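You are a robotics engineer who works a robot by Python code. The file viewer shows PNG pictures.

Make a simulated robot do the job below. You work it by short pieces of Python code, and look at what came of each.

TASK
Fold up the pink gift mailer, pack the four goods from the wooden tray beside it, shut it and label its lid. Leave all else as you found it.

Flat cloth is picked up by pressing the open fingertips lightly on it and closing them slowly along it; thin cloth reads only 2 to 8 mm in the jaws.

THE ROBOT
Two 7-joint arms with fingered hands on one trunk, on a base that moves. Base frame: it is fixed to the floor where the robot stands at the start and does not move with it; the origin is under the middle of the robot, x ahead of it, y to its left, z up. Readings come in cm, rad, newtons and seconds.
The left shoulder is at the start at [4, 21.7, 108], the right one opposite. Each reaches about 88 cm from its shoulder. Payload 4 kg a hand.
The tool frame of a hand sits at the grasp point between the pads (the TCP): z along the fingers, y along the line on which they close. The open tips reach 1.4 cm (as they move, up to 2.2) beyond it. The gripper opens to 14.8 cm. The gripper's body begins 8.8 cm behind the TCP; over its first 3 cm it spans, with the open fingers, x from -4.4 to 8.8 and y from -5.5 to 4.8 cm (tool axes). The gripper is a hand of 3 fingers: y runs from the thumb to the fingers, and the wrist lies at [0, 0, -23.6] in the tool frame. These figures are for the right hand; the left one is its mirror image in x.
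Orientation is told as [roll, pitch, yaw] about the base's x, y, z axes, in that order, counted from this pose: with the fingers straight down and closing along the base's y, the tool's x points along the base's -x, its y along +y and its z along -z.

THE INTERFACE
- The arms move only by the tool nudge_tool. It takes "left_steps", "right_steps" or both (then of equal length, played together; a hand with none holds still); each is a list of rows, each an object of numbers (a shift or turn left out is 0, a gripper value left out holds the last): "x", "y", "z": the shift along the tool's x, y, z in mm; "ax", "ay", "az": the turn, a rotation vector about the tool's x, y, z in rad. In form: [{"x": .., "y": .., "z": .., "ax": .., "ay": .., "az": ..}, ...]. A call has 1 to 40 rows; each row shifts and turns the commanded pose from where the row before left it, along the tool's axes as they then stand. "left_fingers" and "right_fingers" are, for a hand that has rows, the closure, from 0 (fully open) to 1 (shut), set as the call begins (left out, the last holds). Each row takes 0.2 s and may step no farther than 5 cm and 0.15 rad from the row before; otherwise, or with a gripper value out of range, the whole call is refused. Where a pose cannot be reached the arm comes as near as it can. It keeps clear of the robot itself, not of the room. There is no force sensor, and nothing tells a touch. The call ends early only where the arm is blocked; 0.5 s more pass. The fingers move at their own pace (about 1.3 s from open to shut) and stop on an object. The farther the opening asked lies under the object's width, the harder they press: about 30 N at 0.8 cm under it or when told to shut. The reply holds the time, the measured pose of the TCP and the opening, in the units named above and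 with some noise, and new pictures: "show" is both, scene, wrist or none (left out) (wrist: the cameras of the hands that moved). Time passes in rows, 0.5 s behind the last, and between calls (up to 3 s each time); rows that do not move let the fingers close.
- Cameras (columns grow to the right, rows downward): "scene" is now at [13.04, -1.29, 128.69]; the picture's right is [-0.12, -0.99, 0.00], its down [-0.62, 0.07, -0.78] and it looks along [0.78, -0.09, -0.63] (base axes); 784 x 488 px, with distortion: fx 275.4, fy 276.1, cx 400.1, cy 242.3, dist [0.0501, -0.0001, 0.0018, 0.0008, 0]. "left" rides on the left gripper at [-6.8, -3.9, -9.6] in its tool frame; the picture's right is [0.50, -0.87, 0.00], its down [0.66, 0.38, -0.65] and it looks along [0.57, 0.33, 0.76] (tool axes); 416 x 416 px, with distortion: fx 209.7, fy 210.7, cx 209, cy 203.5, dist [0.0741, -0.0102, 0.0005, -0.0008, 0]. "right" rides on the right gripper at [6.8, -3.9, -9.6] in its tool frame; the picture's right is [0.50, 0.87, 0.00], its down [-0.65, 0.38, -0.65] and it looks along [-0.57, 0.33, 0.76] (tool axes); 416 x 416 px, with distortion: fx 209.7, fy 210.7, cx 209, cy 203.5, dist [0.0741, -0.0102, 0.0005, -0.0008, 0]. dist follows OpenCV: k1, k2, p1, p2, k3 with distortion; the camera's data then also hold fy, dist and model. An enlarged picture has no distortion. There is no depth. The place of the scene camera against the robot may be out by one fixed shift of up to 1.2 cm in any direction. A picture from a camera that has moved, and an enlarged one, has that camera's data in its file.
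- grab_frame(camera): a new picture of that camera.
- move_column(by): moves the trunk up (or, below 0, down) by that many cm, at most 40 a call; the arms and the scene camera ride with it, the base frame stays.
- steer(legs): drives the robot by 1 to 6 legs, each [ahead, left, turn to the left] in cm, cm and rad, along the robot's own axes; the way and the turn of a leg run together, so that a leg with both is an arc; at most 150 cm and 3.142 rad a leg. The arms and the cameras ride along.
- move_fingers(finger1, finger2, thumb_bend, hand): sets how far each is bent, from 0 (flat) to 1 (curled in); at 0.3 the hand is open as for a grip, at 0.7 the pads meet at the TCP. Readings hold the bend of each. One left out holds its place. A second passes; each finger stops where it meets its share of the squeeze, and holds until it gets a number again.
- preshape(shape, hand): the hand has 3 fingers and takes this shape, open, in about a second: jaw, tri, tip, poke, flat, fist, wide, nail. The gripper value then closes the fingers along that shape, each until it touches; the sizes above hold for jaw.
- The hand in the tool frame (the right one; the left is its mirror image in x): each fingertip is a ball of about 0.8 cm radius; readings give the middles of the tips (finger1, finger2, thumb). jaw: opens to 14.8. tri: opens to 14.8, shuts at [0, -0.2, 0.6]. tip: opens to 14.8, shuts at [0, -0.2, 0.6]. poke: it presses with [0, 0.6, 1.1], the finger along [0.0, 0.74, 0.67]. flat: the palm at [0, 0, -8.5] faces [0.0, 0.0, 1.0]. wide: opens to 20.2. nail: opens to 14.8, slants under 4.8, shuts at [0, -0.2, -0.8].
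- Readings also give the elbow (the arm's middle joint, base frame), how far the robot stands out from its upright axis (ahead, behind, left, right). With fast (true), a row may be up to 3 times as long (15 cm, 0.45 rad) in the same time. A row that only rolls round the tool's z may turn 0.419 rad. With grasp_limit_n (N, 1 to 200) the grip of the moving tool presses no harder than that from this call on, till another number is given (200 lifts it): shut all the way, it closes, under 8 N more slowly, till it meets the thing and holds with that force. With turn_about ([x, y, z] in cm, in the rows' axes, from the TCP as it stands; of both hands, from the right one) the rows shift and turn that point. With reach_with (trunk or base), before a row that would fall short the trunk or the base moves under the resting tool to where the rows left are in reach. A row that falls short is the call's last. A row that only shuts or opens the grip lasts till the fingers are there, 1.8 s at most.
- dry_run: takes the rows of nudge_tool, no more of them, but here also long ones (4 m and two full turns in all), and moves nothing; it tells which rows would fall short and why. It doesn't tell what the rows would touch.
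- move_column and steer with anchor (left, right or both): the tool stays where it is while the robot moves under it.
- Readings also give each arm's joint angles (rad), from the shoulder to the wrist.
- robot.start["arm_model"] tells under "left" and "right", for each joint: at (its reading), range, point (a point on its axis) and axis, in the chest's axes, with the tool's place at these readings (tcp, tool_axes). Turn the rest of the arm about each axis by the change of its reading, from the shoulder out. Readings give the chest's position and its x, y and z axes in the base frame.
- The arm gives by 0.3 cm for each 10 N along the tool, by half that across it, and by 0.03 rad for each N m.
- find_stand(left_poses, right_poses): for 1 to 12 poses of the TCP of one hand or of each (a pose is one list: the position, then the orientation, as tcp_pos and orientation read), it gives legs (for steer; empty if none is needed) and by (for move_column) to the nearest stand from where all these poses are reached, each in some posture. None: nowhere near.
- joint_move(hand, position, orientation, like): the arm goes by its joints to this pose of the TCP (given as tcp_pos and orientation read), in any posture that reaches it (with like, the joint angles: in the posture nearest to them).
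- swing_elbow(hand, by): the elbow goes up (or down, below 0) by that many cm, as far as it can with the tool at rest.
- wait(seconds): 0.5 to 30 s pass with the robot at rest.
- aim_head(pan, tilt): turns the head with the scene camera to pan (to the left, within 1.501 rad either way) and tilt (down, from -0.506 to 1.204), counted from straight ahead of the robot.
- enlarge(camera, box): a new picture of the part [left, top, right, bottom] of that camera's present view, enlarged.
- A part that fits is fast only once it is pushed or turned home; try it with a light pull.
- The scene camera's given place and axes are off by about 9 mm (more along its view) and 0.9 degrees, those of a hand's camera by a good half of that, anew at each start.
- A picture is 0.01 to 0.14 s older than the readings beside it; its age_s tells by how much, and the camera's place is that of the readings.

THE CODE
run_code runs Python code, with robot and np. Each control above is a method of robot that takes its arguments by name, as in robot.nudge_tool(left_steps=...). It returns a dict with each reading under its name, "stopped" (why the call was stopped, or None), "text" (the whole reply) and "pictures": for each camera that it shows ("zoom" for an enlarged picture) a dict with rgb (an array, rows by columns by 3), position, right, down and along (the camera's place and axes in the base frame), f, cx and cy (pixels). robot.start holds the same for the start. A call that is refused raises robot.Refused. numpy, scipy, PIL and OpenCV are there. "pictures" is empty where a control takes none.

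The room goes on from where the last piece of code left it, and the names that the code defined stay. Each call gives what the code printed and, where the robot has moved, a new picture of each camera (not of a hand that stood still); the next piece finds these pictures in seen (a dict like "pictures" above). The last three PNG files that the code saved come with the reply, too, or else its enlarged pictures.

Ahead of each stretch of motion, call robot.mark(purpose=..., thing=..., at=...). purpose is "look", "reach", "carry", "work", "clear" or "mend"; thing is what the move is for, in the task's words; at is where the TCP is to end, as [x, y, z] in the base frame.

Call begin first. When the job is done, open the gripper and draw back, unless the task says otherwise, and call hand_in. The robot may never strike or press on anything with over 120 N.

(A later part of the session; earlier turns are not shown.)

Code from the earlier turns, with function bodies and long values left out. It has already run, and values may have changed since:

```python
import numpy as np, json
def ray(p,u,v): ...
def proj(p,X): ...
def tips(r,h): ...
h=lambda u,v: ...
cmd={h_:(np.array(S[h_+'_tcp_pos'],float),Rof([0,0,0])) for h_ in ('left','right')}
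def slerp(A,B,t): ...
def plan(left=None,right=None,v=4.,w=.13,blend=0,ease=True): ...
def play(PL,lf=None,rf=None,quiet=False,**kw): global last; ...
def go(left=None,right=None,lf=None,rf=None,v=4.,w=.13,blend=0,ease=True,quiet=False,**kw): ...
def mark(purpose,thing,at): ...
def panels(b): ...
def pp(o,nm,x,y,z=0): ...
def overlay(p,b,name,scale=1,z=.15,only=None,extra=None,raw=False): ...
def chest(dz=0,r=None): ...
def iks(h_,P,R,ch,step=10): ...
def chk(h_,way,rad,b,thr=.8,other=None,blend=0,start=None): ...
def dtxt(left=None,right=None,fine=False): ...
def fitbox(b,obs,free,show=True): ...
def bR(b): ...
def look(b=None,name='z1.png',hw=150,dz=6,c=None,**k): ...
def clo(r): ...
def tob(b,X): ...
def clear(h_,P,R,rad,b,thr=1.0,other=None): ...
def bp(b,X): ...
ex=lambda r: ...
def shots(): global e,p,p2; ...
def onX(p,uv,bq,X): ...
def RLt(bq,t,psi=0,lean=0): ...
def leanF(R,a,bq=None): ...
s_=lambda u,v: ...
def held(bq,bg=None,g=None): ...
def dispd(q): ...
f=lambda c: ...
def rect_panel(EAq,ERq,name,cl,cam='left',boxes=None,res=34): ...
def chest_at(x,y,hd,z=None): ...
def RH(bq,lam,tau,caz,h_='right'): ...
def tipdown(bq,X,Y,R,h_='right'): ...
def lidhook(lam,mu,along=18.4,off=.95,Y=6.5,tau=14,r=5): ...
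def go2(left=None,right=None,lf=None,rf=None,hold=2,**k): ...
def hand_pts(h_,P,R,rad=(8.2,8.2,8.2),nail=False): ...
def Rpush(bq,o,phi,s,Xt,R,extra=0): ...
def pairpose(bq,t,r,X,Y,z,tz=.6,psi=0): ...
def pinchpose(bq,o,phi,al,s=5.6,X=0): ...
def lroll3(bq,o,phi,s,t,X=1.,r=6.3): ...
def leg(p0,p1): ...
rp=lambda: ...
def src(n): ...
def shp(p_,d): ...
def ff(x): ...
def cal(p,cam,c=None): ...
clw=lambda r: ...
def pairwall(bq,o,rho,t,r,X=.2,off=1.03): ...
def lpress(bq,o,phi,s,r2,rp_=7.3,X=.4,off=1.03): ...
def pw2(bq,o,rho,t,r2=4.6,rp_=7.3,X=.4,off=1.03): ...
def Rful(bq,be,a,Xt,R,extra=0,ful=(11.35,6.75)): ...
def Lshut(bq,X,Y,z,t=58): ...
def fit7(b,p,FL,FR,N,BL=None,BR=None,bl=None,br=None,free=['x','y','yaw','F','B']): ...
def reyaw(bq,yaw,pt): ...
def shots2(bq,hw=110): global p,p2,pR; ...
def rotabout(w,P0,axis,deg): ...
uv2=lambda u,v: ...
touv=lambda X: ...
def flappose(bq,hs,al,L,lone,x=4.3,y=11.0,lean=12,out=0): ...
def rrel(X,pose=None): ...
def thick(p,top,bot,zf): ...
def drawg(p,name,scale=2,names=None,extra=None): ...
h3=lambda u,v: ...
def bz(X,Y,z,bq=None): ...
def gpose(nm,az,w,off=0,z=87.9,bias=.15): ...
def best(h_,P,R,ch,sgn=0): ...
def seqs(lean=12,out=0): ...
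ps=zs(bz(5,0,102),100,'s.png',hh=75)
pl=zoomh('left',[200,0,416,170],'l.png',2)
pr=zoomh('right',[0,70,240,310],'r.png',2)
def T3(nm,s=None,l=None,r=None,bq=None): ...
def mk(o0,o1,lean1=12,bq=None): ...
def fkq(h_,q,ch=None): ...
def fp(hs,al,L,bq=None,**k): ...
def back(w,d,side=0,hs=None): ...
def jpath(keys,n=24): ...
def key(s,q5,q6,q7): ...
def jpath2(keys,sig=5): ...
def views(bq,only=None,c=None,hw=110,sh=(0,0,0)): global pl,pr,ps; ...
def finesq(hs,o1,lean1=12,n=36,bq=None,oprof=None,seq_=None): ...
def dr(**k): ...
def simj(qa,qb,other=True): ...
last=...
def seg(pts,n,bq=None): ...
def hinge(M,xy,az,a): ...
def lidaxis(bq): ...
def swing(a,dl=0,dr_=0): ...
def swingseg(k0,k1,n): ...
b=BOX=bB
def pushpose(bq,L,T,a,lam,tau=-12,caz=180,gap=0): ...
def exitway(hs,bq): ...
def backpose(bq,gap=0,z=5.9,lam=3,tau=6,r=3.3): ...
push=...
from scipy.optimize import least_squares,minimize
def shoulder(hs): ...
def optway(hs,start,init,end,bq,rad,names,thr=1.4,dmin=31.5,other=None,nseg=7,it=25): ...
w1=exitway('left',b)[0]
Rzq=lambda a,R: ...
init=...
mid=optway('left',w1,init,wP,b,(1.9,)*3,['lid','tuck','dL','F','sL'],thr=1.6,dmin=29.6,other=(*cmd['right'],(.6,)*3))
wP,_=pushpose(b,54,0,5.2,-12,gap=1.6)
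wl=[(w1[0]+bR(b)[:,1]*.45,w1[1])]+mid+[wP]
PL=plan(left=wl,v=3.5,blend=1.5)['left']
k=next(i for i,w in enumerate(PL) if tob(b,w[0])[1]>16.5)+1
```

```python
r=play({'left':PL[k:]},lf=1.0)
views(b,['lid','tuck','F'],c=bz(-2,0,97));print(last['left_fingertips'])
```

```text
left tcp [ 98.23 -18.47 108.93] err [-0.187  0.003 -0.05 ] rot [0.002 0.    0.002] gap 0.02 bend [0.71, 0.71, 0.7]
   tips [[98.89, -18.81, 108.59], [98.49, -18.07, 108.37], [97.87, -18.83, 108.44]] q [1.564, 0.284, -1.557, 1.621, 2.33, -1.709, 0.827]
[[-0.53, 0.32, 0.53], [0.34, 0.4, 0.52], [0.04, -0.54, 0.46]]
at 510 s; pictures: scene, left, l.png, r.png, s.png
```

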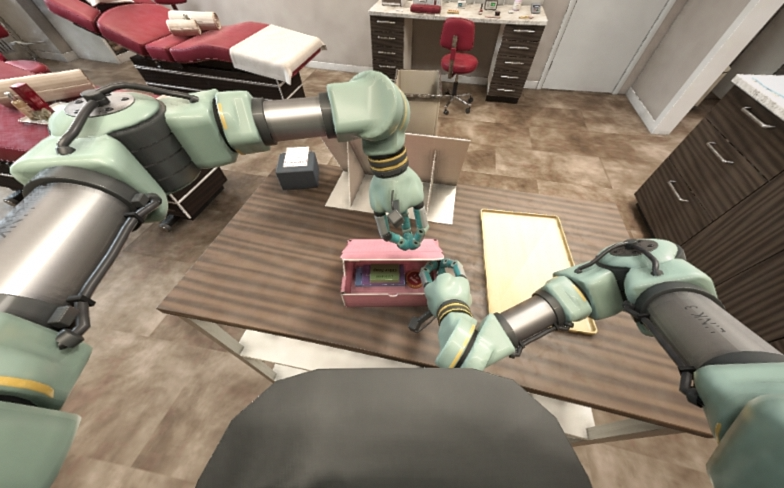

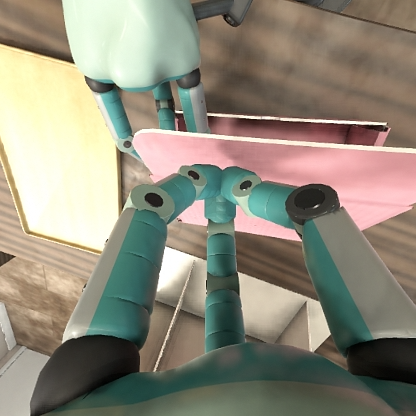

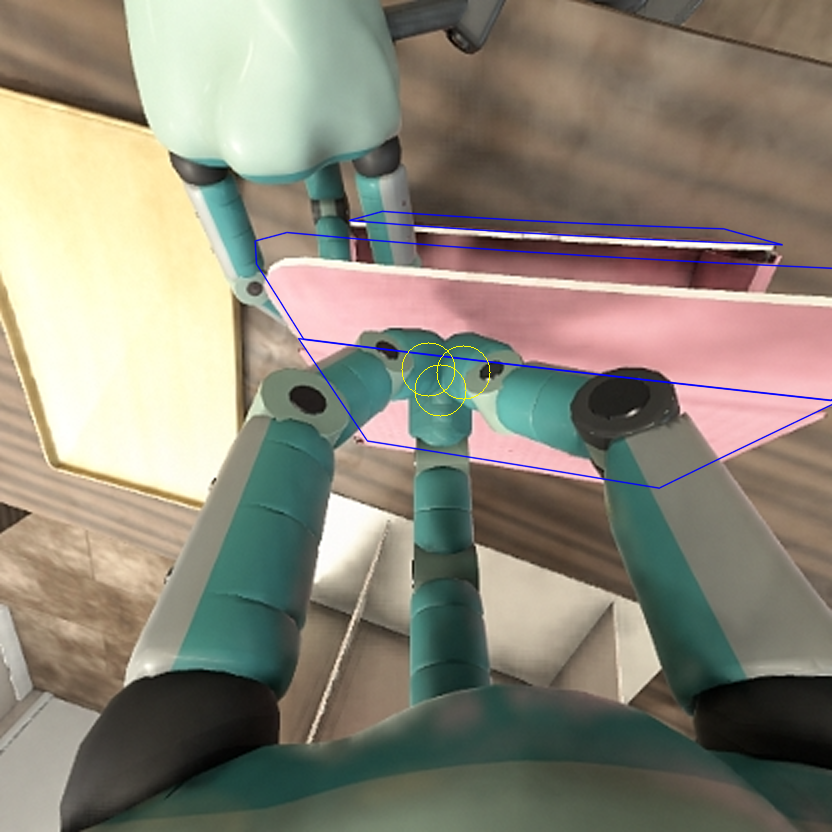

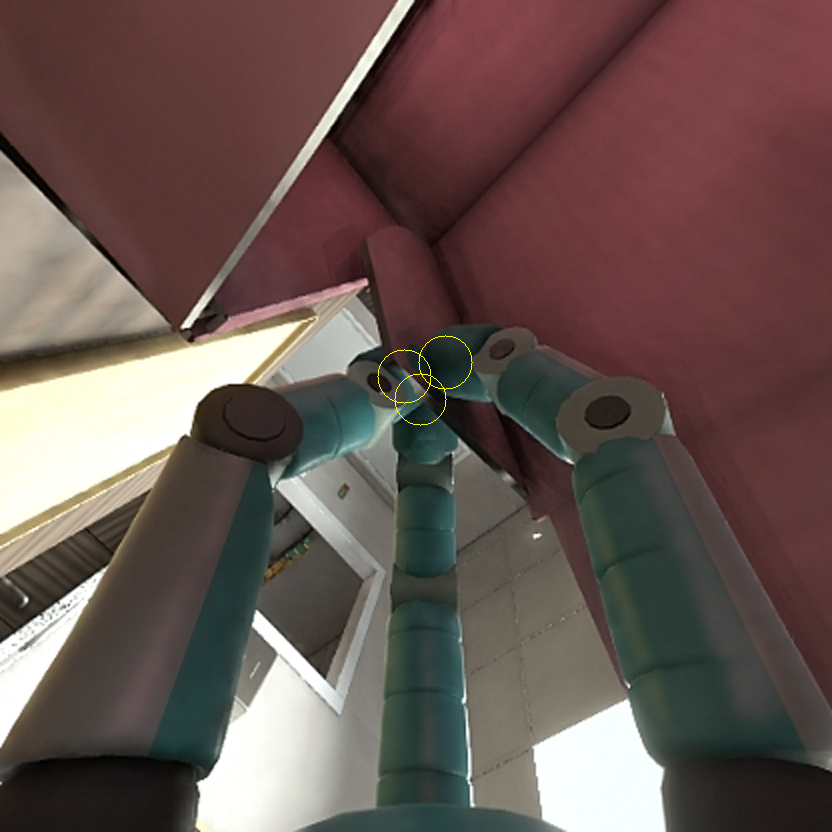

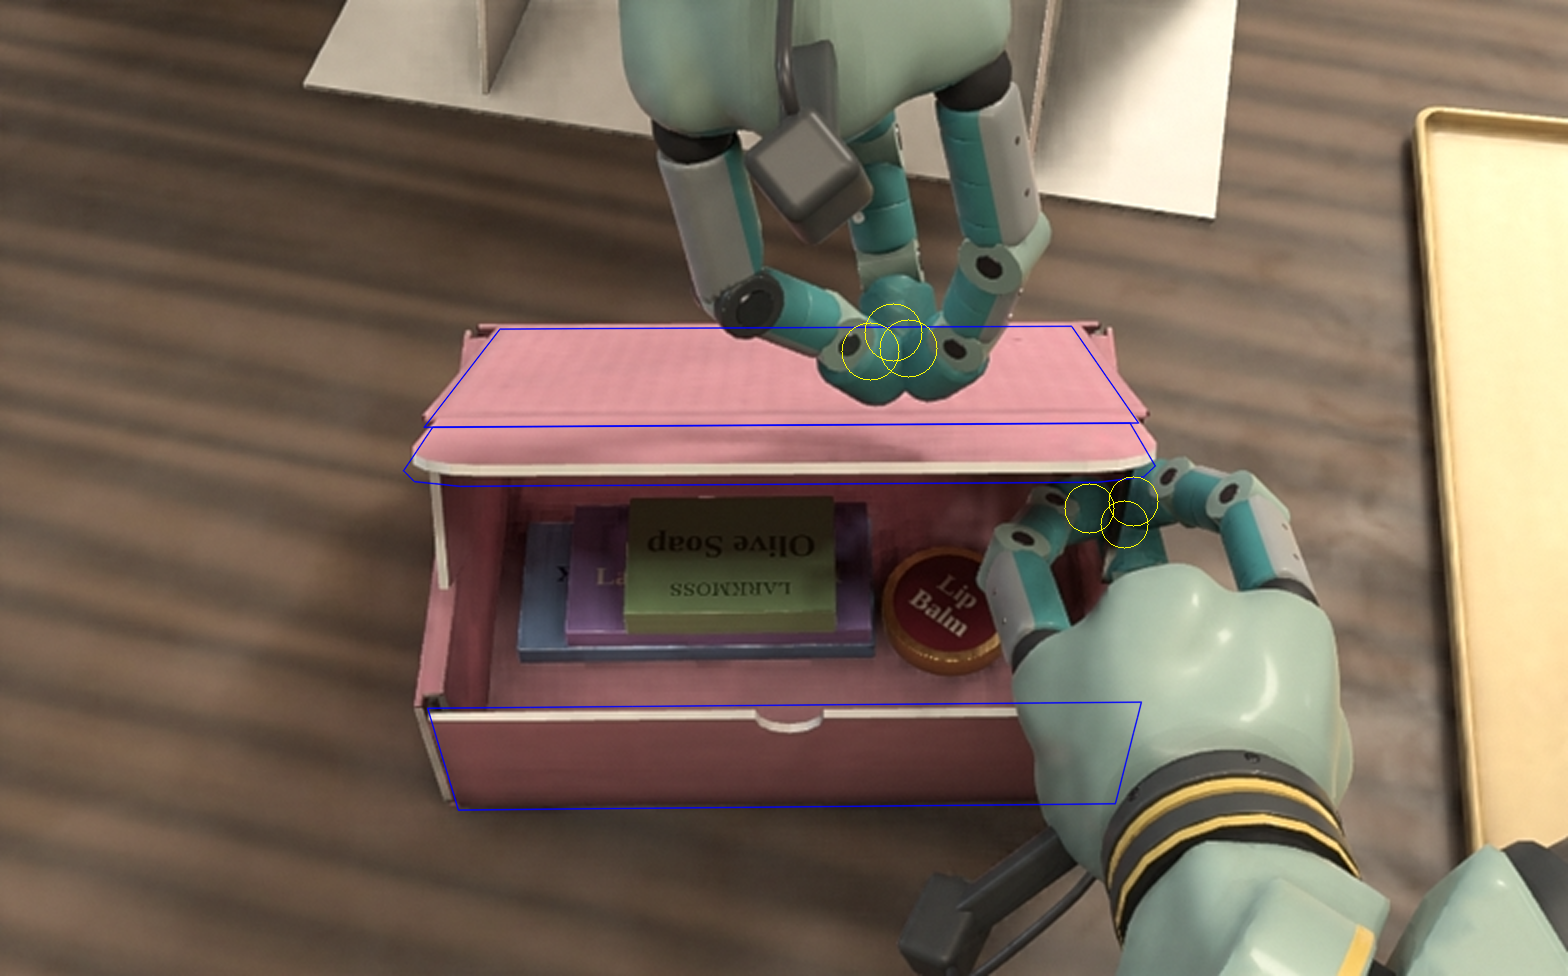

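```python
ob=[(ps,'F',7.1,0,h(790,714),0),(ps,'F',7.1,-11.4,h(428,716),0),(ps,'B',7.3,11.4,h(479,326),0),(ps,'B',7.3,-11.4,h(1098,324),0),(ps,'lid',14.88,10.55,h(424,415),0),(ps,'lid',14.88,-10.55,h(1149,413),0),(ps,'tuck',6.45,0,h(785,468),0),
    (pl,'F',7.1,-11.4,h(776,247),0),(pl,'F',7.1,11.4,h(352,223),0),(pl,'B',7.3,-11.4,h(358,440),0),(pl,'lid',14.88,-10.55,h(301,352),0),(pl,'tuck',6.45,-8.4,h(290,261),0),
    (pr,'F',7.1,11.4,h(186,331),0),(pr,'lid',14.88,-10.55,h(540,520),0)]
bC=fitbox(dict(b,dL=85),ob,['x','y','z','yaw','L','T','B','F'])
o=panels(bC);print([tob(bC,pp(o,*a)).round(2).tolist() for a in [('lid',0,0,0),('lid',14.88,0,0),('tuck',6.45,0,0),('F',7.1,0,0)]])
# tuck tip line from the two planes
def plane(p,a,c): o_,d1=ray(p,*h(*a));_,d2=ray(p,*h(*c));n=np.cross(d1,d2);return n/np.linalg.norm(n),o_
def cut(pl1,pl2,Y,bq):
    eY=bR(bq)[:,1];return tob(bq,np.linalg.solve([pl1[0],pl2[0],eY],[pl1[0]@pl1[1],pl2[0]@pl2[1],eY@bp(bq,(0,Y,0))]))
print('tip',cut(plane(ps,(480,470),(1100,467)),plane(pl,(400,270),(600,287)),-3,bC),'Ftop',cut(plane(ps,(450,716),(1000,712)),plane(pl,(430,229),(700,242)),-3,bC))
```

```text
{'x': 95.43, 'y': -16.74, 'z': 86.93, 'yaw': 92.81, 'L': 80.78, 'T': -0.19, 'B': 58.96, 'F': 115.99} res [-0.7 -2.9  1.  -2.   0.2  0.6 -1.6 -0.5  2.2 -0.3 -4.6 -2.  -0.6 -2.3  2.5 -3.2 -2.6 -2.6 -0.8  0.2 -2.3 -2.  -3.7 -4.5 -0.4 -2.1 -1.8 -3. ]
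[[11.44, 0.0, 6.25], [0.09, 0.0, 15.87], [-4.82, 0.0, 20.06], [-4.57, -0.0, 6.38]]
tip [-4.45 -3.   19.29] Ftop [-4.2  -3.    5.34]
at 510 s; pictures: none, as the robot has not moved
```

```python
def fitb(b0,obs,free,sc=None,pri=None):
    pri=pri or {};pri=dict(dict(F=(86.5,.7),B=(87,.7),z=(86.2,10),T=(b0['T'],.02)),**pri)
    def f(x):
        bb=dict(b0,**dict(zip(free,x)));o=panels(bb);res=[]
        for p_,nm,a,c,uv,zz in obs:
            q=dict(p_,position=p_['position']+x[-2]*np.array(p_['right'])+x[-1]*np.array(p_['down'])) if p_ is sc else p_
            res.append(proj(q,pp(o,nm,a,c,zz))[0]-uv)
        return np.r_[np.concatenate(res),[(bb[k]-pri[k][0])*pri[k][1] for k in pri if k in free],x[-2:]*2]
    s=least_squares(f,[b0[k] for k in free]+[0,0]);bb=dict(b0,**{k:float(v) for k,v in zip(free,s.x)})
    print({k:round(bb[k],2) for k in free},'cam',s.x[-2:].round(2),'res',np.round(s.fun[:2*len(obs)],1).tolist());return bb
bC=fitb(dict(b,dL=85),ob,['x','y','z','yaw','L','B','F'],ps)
o=panels(bC);print([tob(bC,pp(o,*a)).round(2).tolist() for a in [('lid',0,0,0),('lid',14.88,0,0),('tuck',6.45,0,0),('F',7.1,0,0)]])
M=o['tuck'][0];print('tcp in tuck',(M[:3,:3].T@(np.array(last['left_tcp_pos'])-M[:3,3])).round(2))
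overlay(pl,bC,'l.png',2,only=['lid','tuck','F'])
```

```text
{'x': 95.25, 'y': -13.15, 'z': 86.21, 'yaw': 92.45, 'L': 53.39, 'B': 86.71, 'F': 87.33} cam [-0.06 -0.35] res [-0.7, 0.6, 1.4, 0.5, 1.5, -0.7, 0.0, -0.3, 2.6, -0.2, -3.8, -0.2, -0.6, 0.0, 1.9, -0.8, -2.1, -1.9, -1.7, 2.2, -3.1, 0.1, -4.1, -2.4, 1.5, -3.7, 1.1, -1.5]
[[8.1, -0.0, 7.29], [-3.32, -0.0, 16.83], [-8.27, -0.0, 20.97], [-8.01, 0.0, 7.09]]
tcp in tuck [ 5.4  -2.75 -3.15]
at 510 s; pictures: l.png
```

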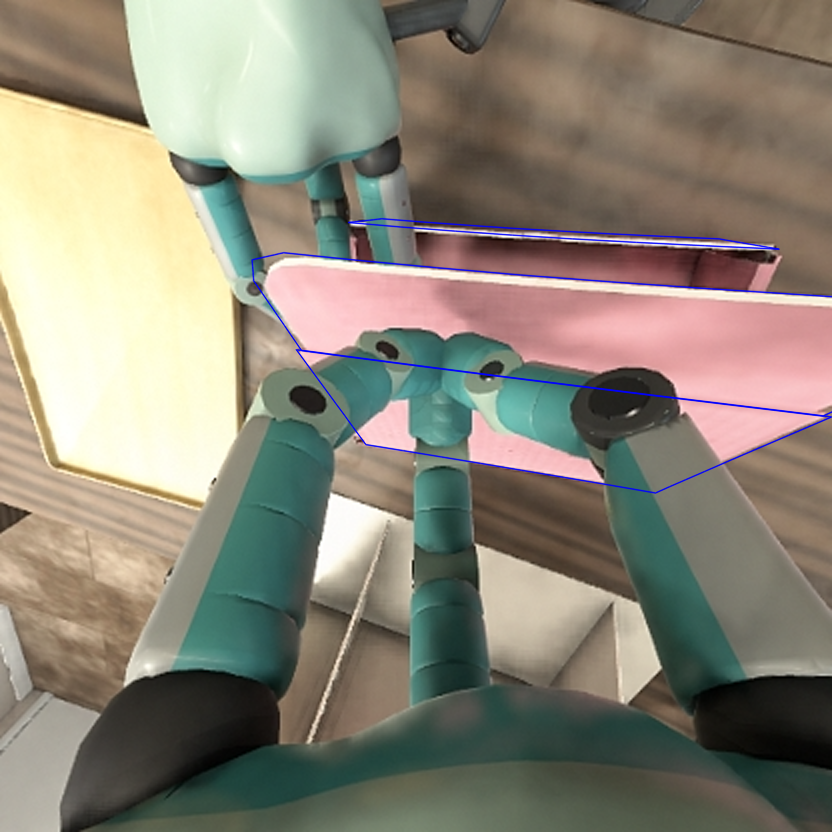

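```python
b=BOX=bC
wT,_=pushpose(b,b['L'],0,4.6,-17,gap=0.05)
print(clear('left',*wT,(.5,)*3,b,1.5,other=(*cmd['right'],(.6,)*3)))
w1=exitway('right',b)[0];w1=(w1[0]-bR(b)[:,1]*.5,w1[1])
wB1=backpose(b,gap=1.2);wB=backpose(b,gap=0)
init=[(bp(b,(-8,-15.8,12.6)),Rzq(-13,cmd['right'][1])),(bp(b,(0,-20,13.5)),slerp(cmd['right'][1],wB[1],.3)),(bp(b,(11.5,-15,11)),slerp(cmd['right'][1],wB[1],.75))]
midR=optway('right',w1,init,wB1,b,(2.6,)*3,['lid','tuck','dR','F','sR','B','oR'],thr=1.3,dmin=29.8,other=(*wT,(.5,)*3))
wr=[w1]+midR+[wB1]
print([(tob(b,w[0]).round(1).tolist(),(bR(b).T@-w[1][:,2]).round(2).tolist(),float(round(iks('right',*w,chest(),300)[0],1))) for w in wr])
print(chk('right',wr[:2],(1.9,)*3,b,2,other=(*wT,(.5,)*3),blend=1.5));print(chk('right',wr[2:],(3.3,)*3,b,2.5,other=(*wT,(.5,)*3),blend=2,start=wr[1]))
print(dtxt(right=wr+[wB],fine=True))
```

```text
{'tuck': ('f2t', 0.03)}
cost 0.81
[([-7.1, -11.1, 13.2], [-0.91, -0.0, 0.41], 30.9), ([-6.8, -15.6, 12.5], [-0.88, 0.03, 0.48], 29.8), ([0.9, -18.4, 12.8], [-0.7, -0.13, 0.71], 35.0), ([11.1, -13.0, 11.2], [-0.37, -0.17, 0.91], 50.8), ([12.4, -3.0, 6.5], [-0.05, -0.1, 0.99], 62.1)]
{'F': ('f2m', 1.53, 0, [106.1, -17.3, 98.1]), 'eFR': ('f2m', 1.87, 0, [106.1, -17.3, 98.1]), 'oR': ('f2m', 1.57, 0, [106.1, -17.3, 98.1]), 'sR': ('f2m', 1.67, 0, [106.1, -17.3, 98.1]), 'iR': ('f2m', 1.71, 0, [106.1, -17.3, 98.1]), 'dR': ('f2t', 0.21, 0, [106.1, -17.3, 98.1])}
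{'dR': ('f2d', 1.04, 25, [102.2, -1.0, 94.8]), 'tuck': ('f0p', 1.13, 5, [112.9, -13.6, 99.0]), 'lid': ('f2d', 0.89, 25, [102.2, -1.0, 94.8]), 'B': ('f2d', 0.87, 24, [103.1, -1.1, 95.2]), 'eBR': ('f2t', 1.19, 23, [104.0, -1.2, 95.6]), 'oR': ('f2t', 1.32, 23, [104.0, -1.2, 95.6]), 'sR': ('f2d', 1.64, 24, [103.1, -1.1, 95.2]), 'iR': ('f2d', 1.65, 24, [103.1, -1.1, 95.2])}
every row is in reach
at 510 s; pictures: scene
```

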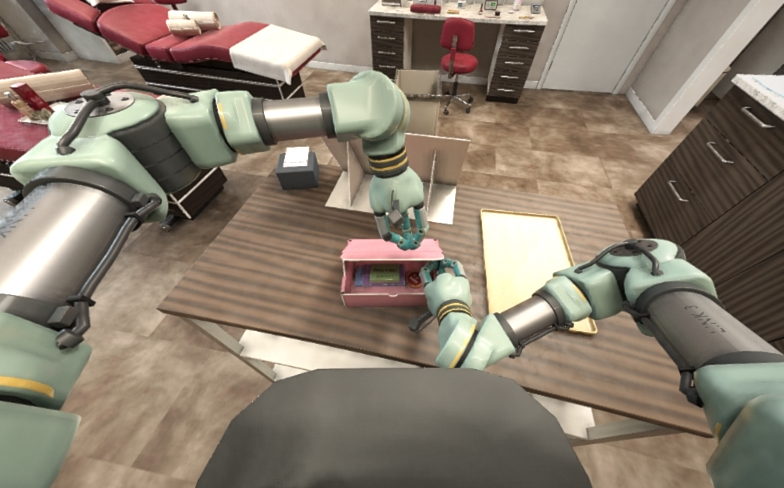

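```python
mark('reach','mailer tuck flap',wT[0])
r=go(left=[wT],v=1.5,ease=False)
mark('clear','mailer side flaps',wr[1][0])
r=play({'right':[cmd['right']]},rf=clo(1.9))
views(b,['lid','tuck','F','dR'],c=bz(-2,0,97))
```

```text
left tcp [ 98.51 -18.83 107.39] err [ 0.015 -0.056  0.092] rot [0.001 0.001 0.003] gap 0.02 bend [0.71, 0.71, 0.7]
   tips [[99.17, -19.2, 107.09], [98.77, -18.48, 106.79], [98.15, -19.23, 106.93]] q [1.527, 0.264, -1.567, 1.539, 2.396, -1.733, 0.778]
right tcp [105.96 -16.49  97.47] err [ 0.001  0.009 -0.123] rot [-0.001  0.003  0.002] gap 2.14 bend [0.64, 0.64, 0.65]
   tips [[104.01, -15.79, 97.78], [107.28, -15.29, 98.33], [106.4, -16.7, 95.47]] q [1.096, 0.466, -2.042, 2.255, 0.585, -2.323, 2.536]
at 513 s; pictures: scene, right, left, l.png, r.png, s.png
```

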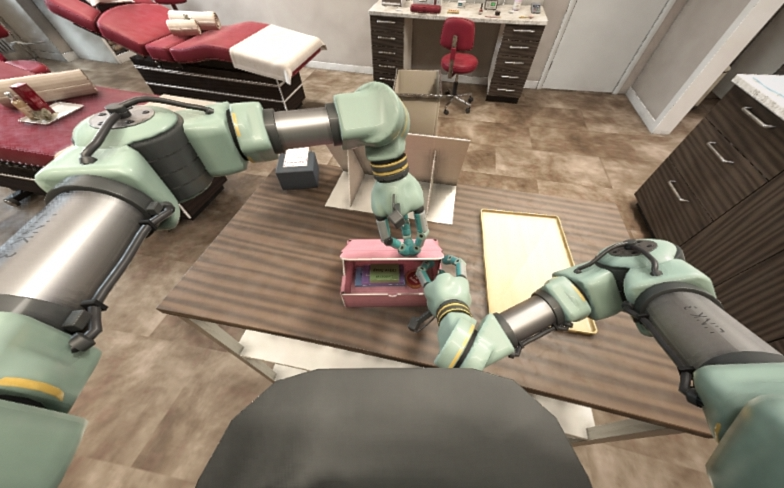

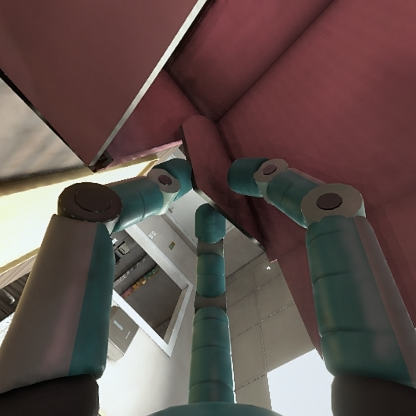

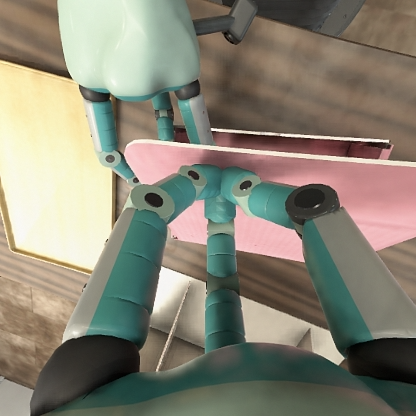

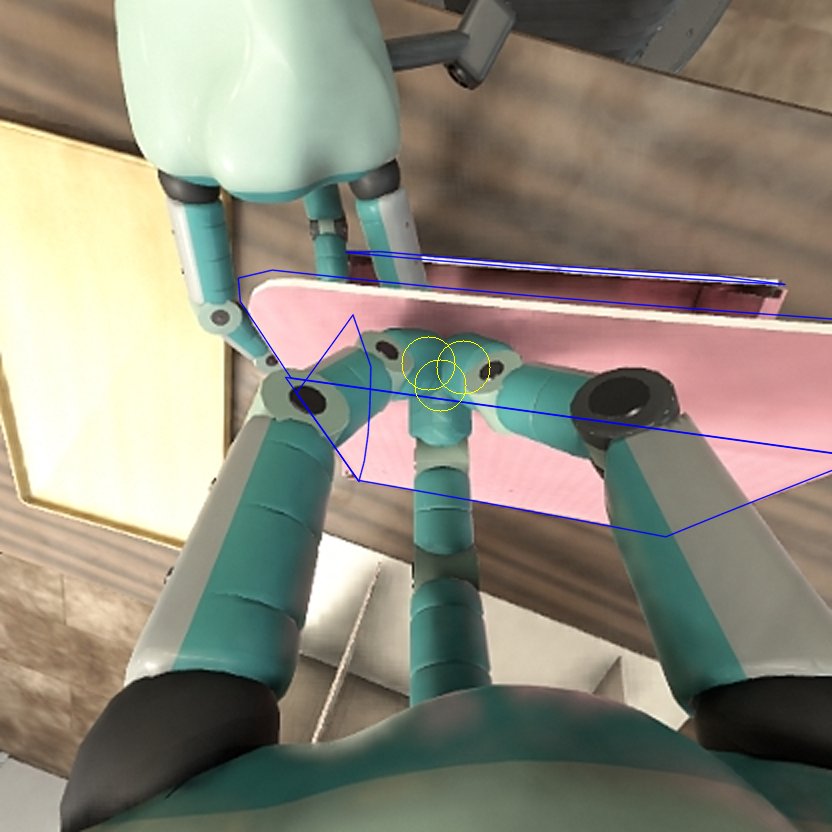

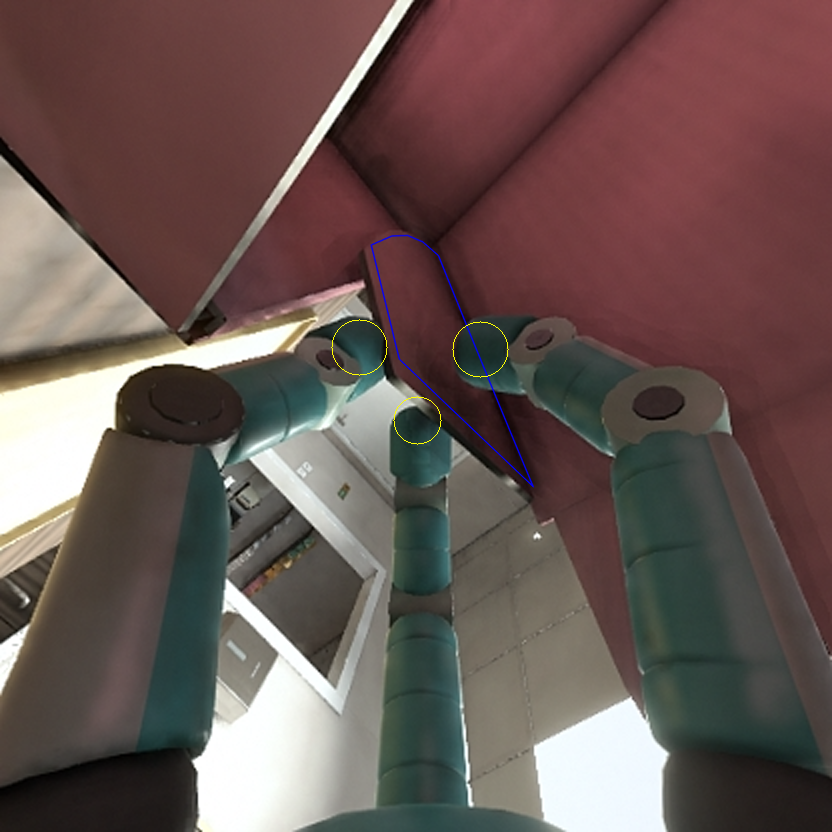

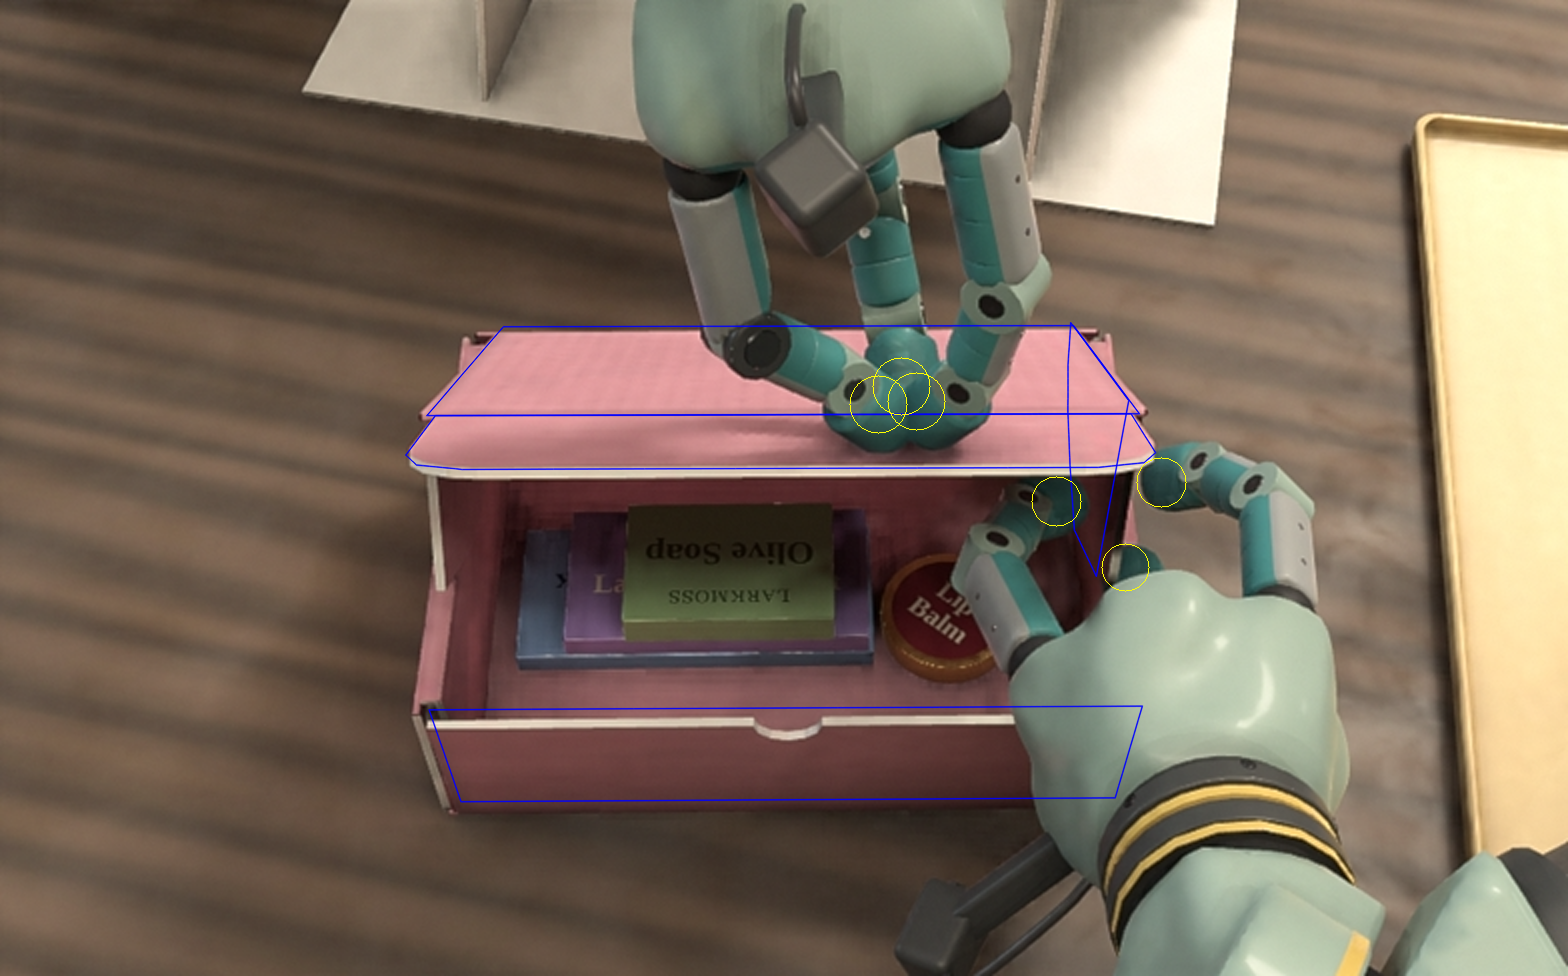

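```python
eX,eY=bR(b)[:,0],bR(b)[:,1]
wr=[w1,(midR[0][0]-eY*.6,midR[0][1]),(midR[1][0]-eY*1.0,midR[1][1]),(midR[2][0]+eX*1.3-eY*.5+[0,0,.5],midR[2][1]),(wB1[0]-eY*3+eX*.6+[0,0,1.8],wB1[1]),wB1]
PL=plan(right=wr,v=3.5,blend=1.5)['right'];k=next(i for i,w in enumerate(PL) if tob(b,w[0])[0]>3)
print(dr(right=PL))
r=play({'right':PL[:k]},quiet=True)
mark('reach','mailer back wall',wB[0])
r=play({'right':PL[k:]},rf=clo(3.3))
views(b,['lid','tuck','F','B'],c=bz(0,0,97));print(last['right_fingertips'],[tob(b,x).round(2) for x in tips(last,'right')])
```

```text
every row is in reach
right tcp [97.58 -0.55 92.67] err [-0.14   0.115 -0.041] rot [-0.001 -0.002  0.004] gap 4.97 bend [0.57, 0.57, 0.57]
   tips [[94.8, -2.28, 92.31], [97.33, 2.78, 92.23], [100.44, -2.07, 91.73]] q [1.468, 0.037, -2.004, 0.817, 2.194, -1.262, 0.031]
[[2.8, 1.63, 0.57], [-2.85, 1.68, 0.62], [0.04, -3.32, 0.56]] [array([10.89, -0.02,  6.1 ]), array([15.83, -2.76,  6.02]), array([10.85, -5.65,  5.52])]
at 518 s; pictures: scene, right, l.png, r.png, s.png
```

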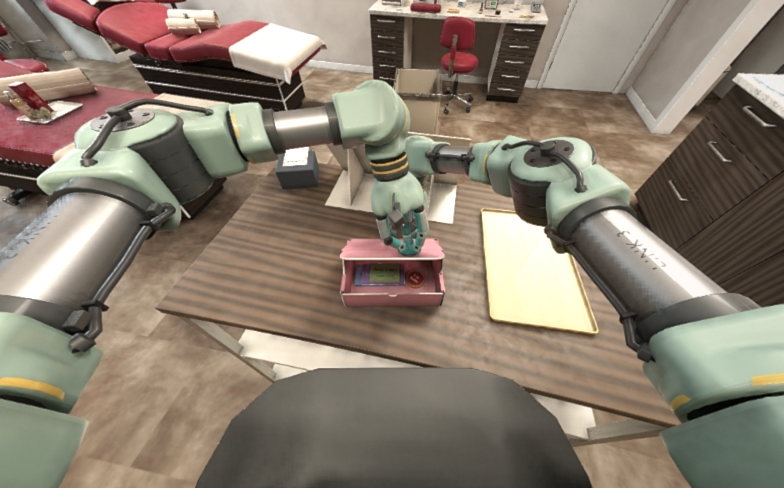

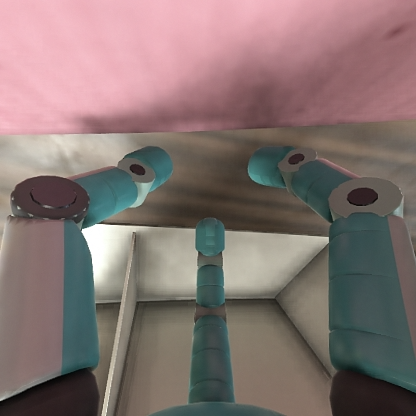

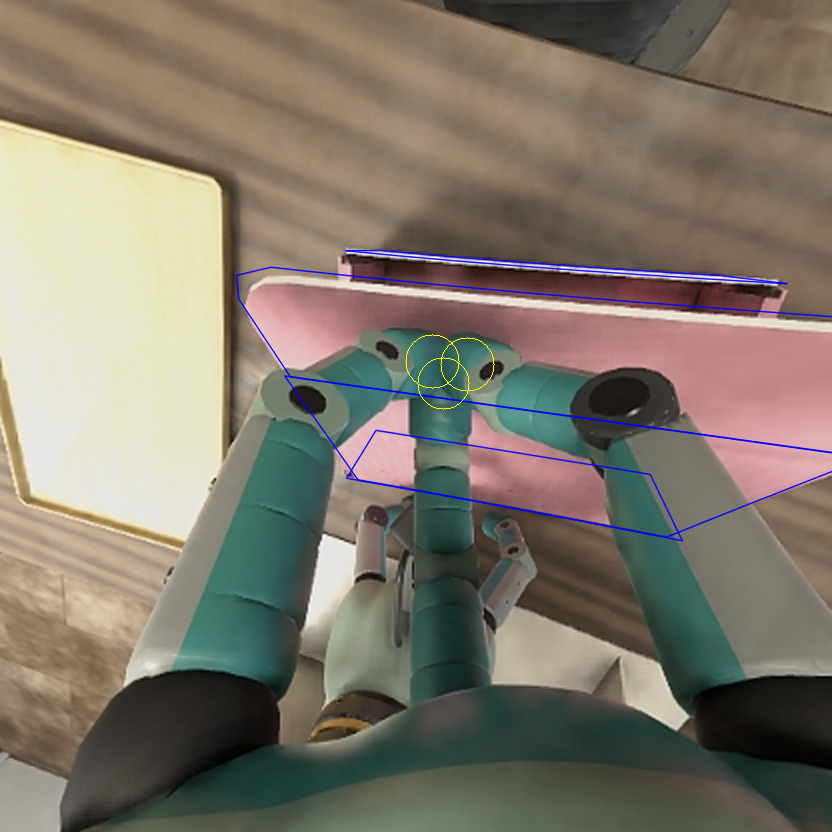

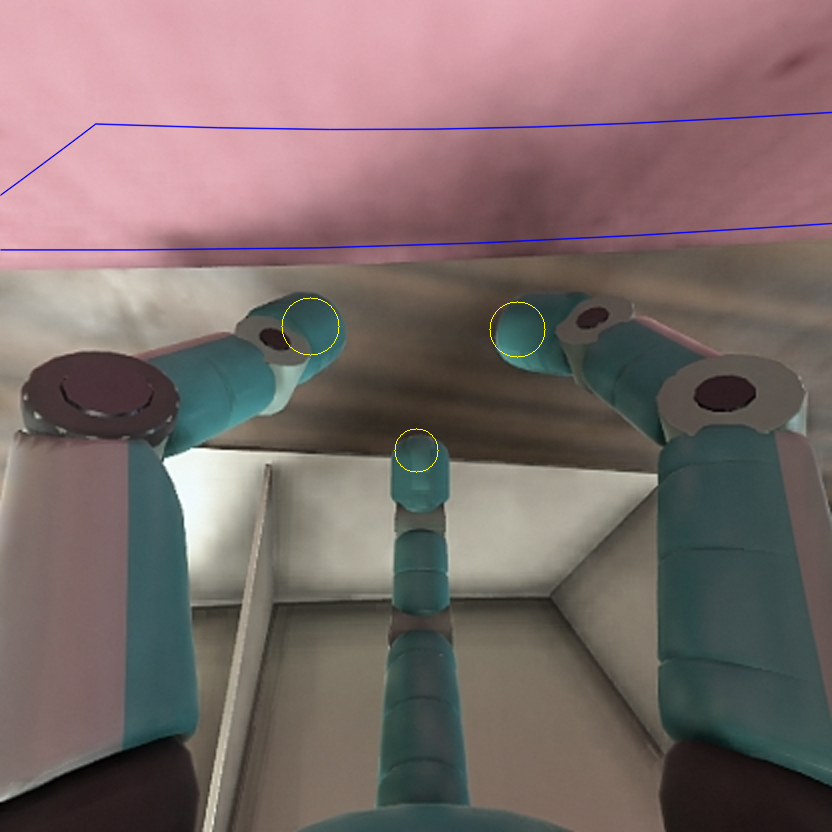

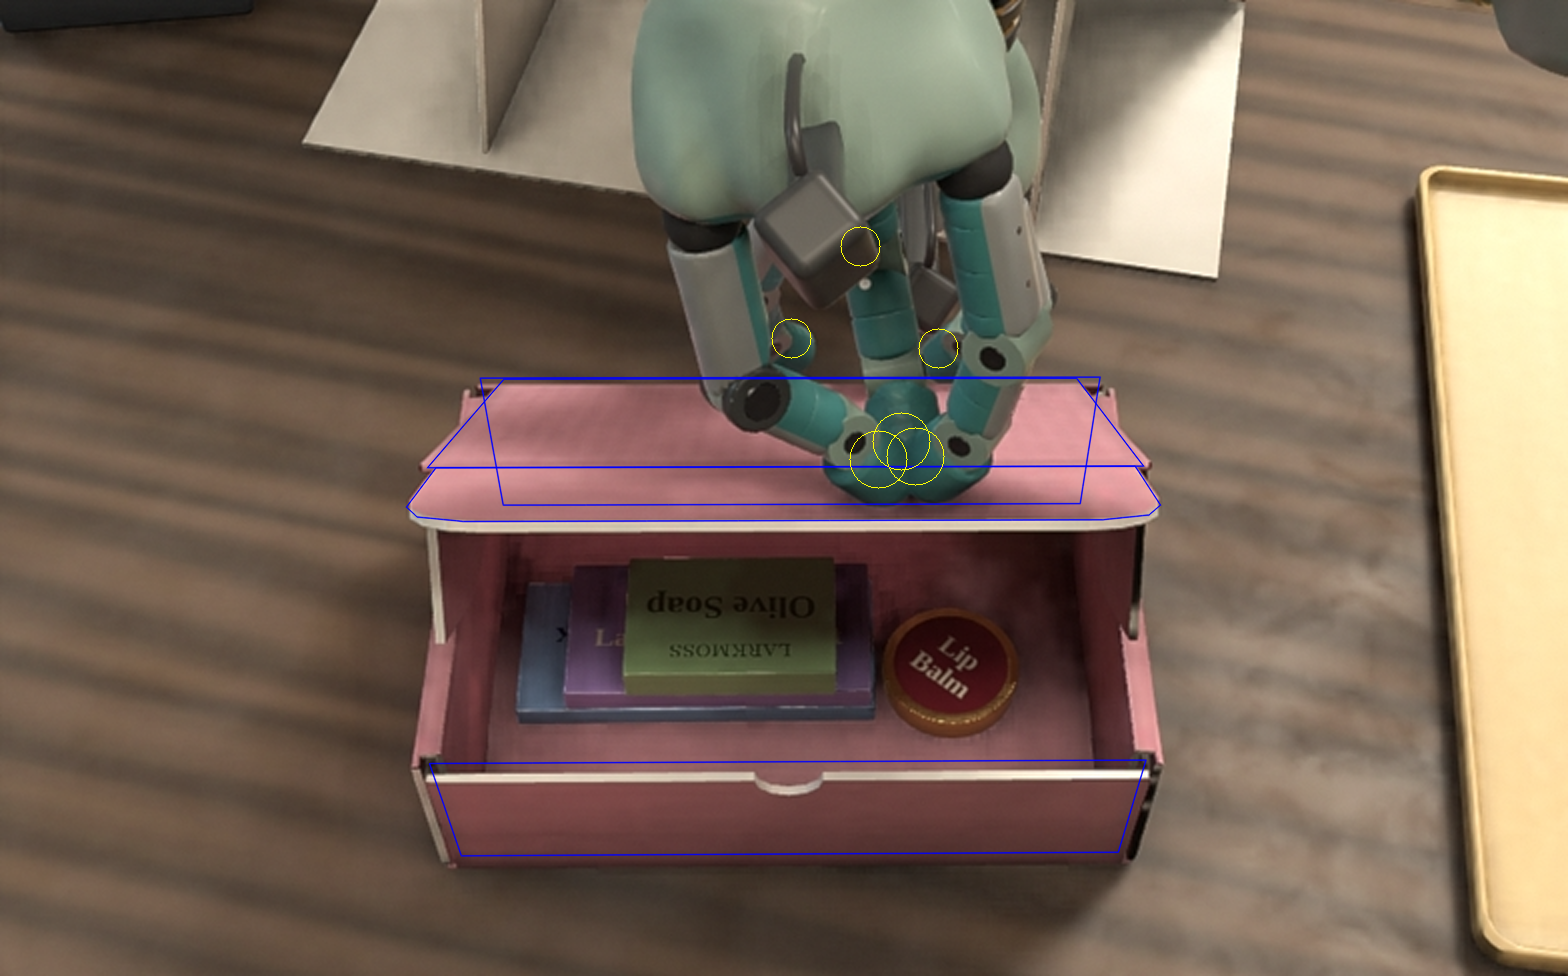

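```python
b=BOX=dict(b,y=b['y']+.15)
def pushseg(keys,n,bq=None):
    keys=np.array(keys,float);k=np.arange(len(keys));t=np.linspace(0,len(keys)-1,n+1)[1:]
    return [pushpose(bq or b,*[np.interp(x,k,keys[:,j]) for j in range(4)])[0] for x in t]
K=[(b['L'],0,4.6,-17),(55,25,4.5,2),(56.5,52,4.35,20),(57.5,80,4.15,38),(58,105,4.0,53)]
wBk=(cmd['right'][0]-eX*.55,cmd['right'][1])
S1=pushseg(K[:3],8);S2=pushseg(K[2:],8)
for w,k_ in zip([S1[3],S1[-1],S2[3],S2[-1]],K[1:]): print(k_,tob(b,w[0]).round(1),clear('left',*w,(.5,)*3,dict(b,L=k_[0],T=k_[1]),2,other=(*wBk,(3.3,)*3)))
print(dr(left=S1+S2))
mark('work','mailer tuck flap',S2[-1][0])
r=play({'left':[cmd['left']]+S1,'right':[wBk]*9})
views(dict(b,L=56.5,T=52),['lid','tuck','F','B'],c=bz(-2,0,97))
```

```text
(55, 25, 4.5, 2) [-7.6 -3.  19.2] {'tuck': ('f2t', -0.02)}
(56.5, 52, 4.35, 20) [-8.4 -3.  16.6] {'tuck': ('f2t', 0.0)}
(57.5, 80, 4.15, 38) [-8.1 -3.  14.3] {'tuck': ('f2t', 0.05)}
(58, 105, 4.0, 53) [-7.  -3.  12.7] {'tuck': ('f1t', -0.01)}
every row is in reach
left tcp [ 98.5  -21.21 103.05] err [-0.11   0.105  0.189] rot [ 0.    -0.002  0.   ] gap 0.02 bend [0.71, 0.71, 0.7]
   tips [[99.15, -21.32, 102.57], [98.75, -20.57, 102.78], [98.12, -21.26, 102.45]] q [1.47, 0.307, -1.696, 2.173, 1.513, -1.689, 1.361]
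right tcp [97.66 -1.24 92.63] err [-0.083 -0.026 -0.081] rot [-0.001 -0.002  0.004] gap 4.97 bend [0.57, 0.57, 0.57]
   tips [[94.88, -2.97, 92.27], [97.41, 2.09, 92.19], [100.52, -2.76, 91.69]] q [1.478, 0.054, -2.011, 0.871, 2.178, -1.246, 0.061]
at 520 s; pictures: scene, right, left, l.png, r.png, s.png
```

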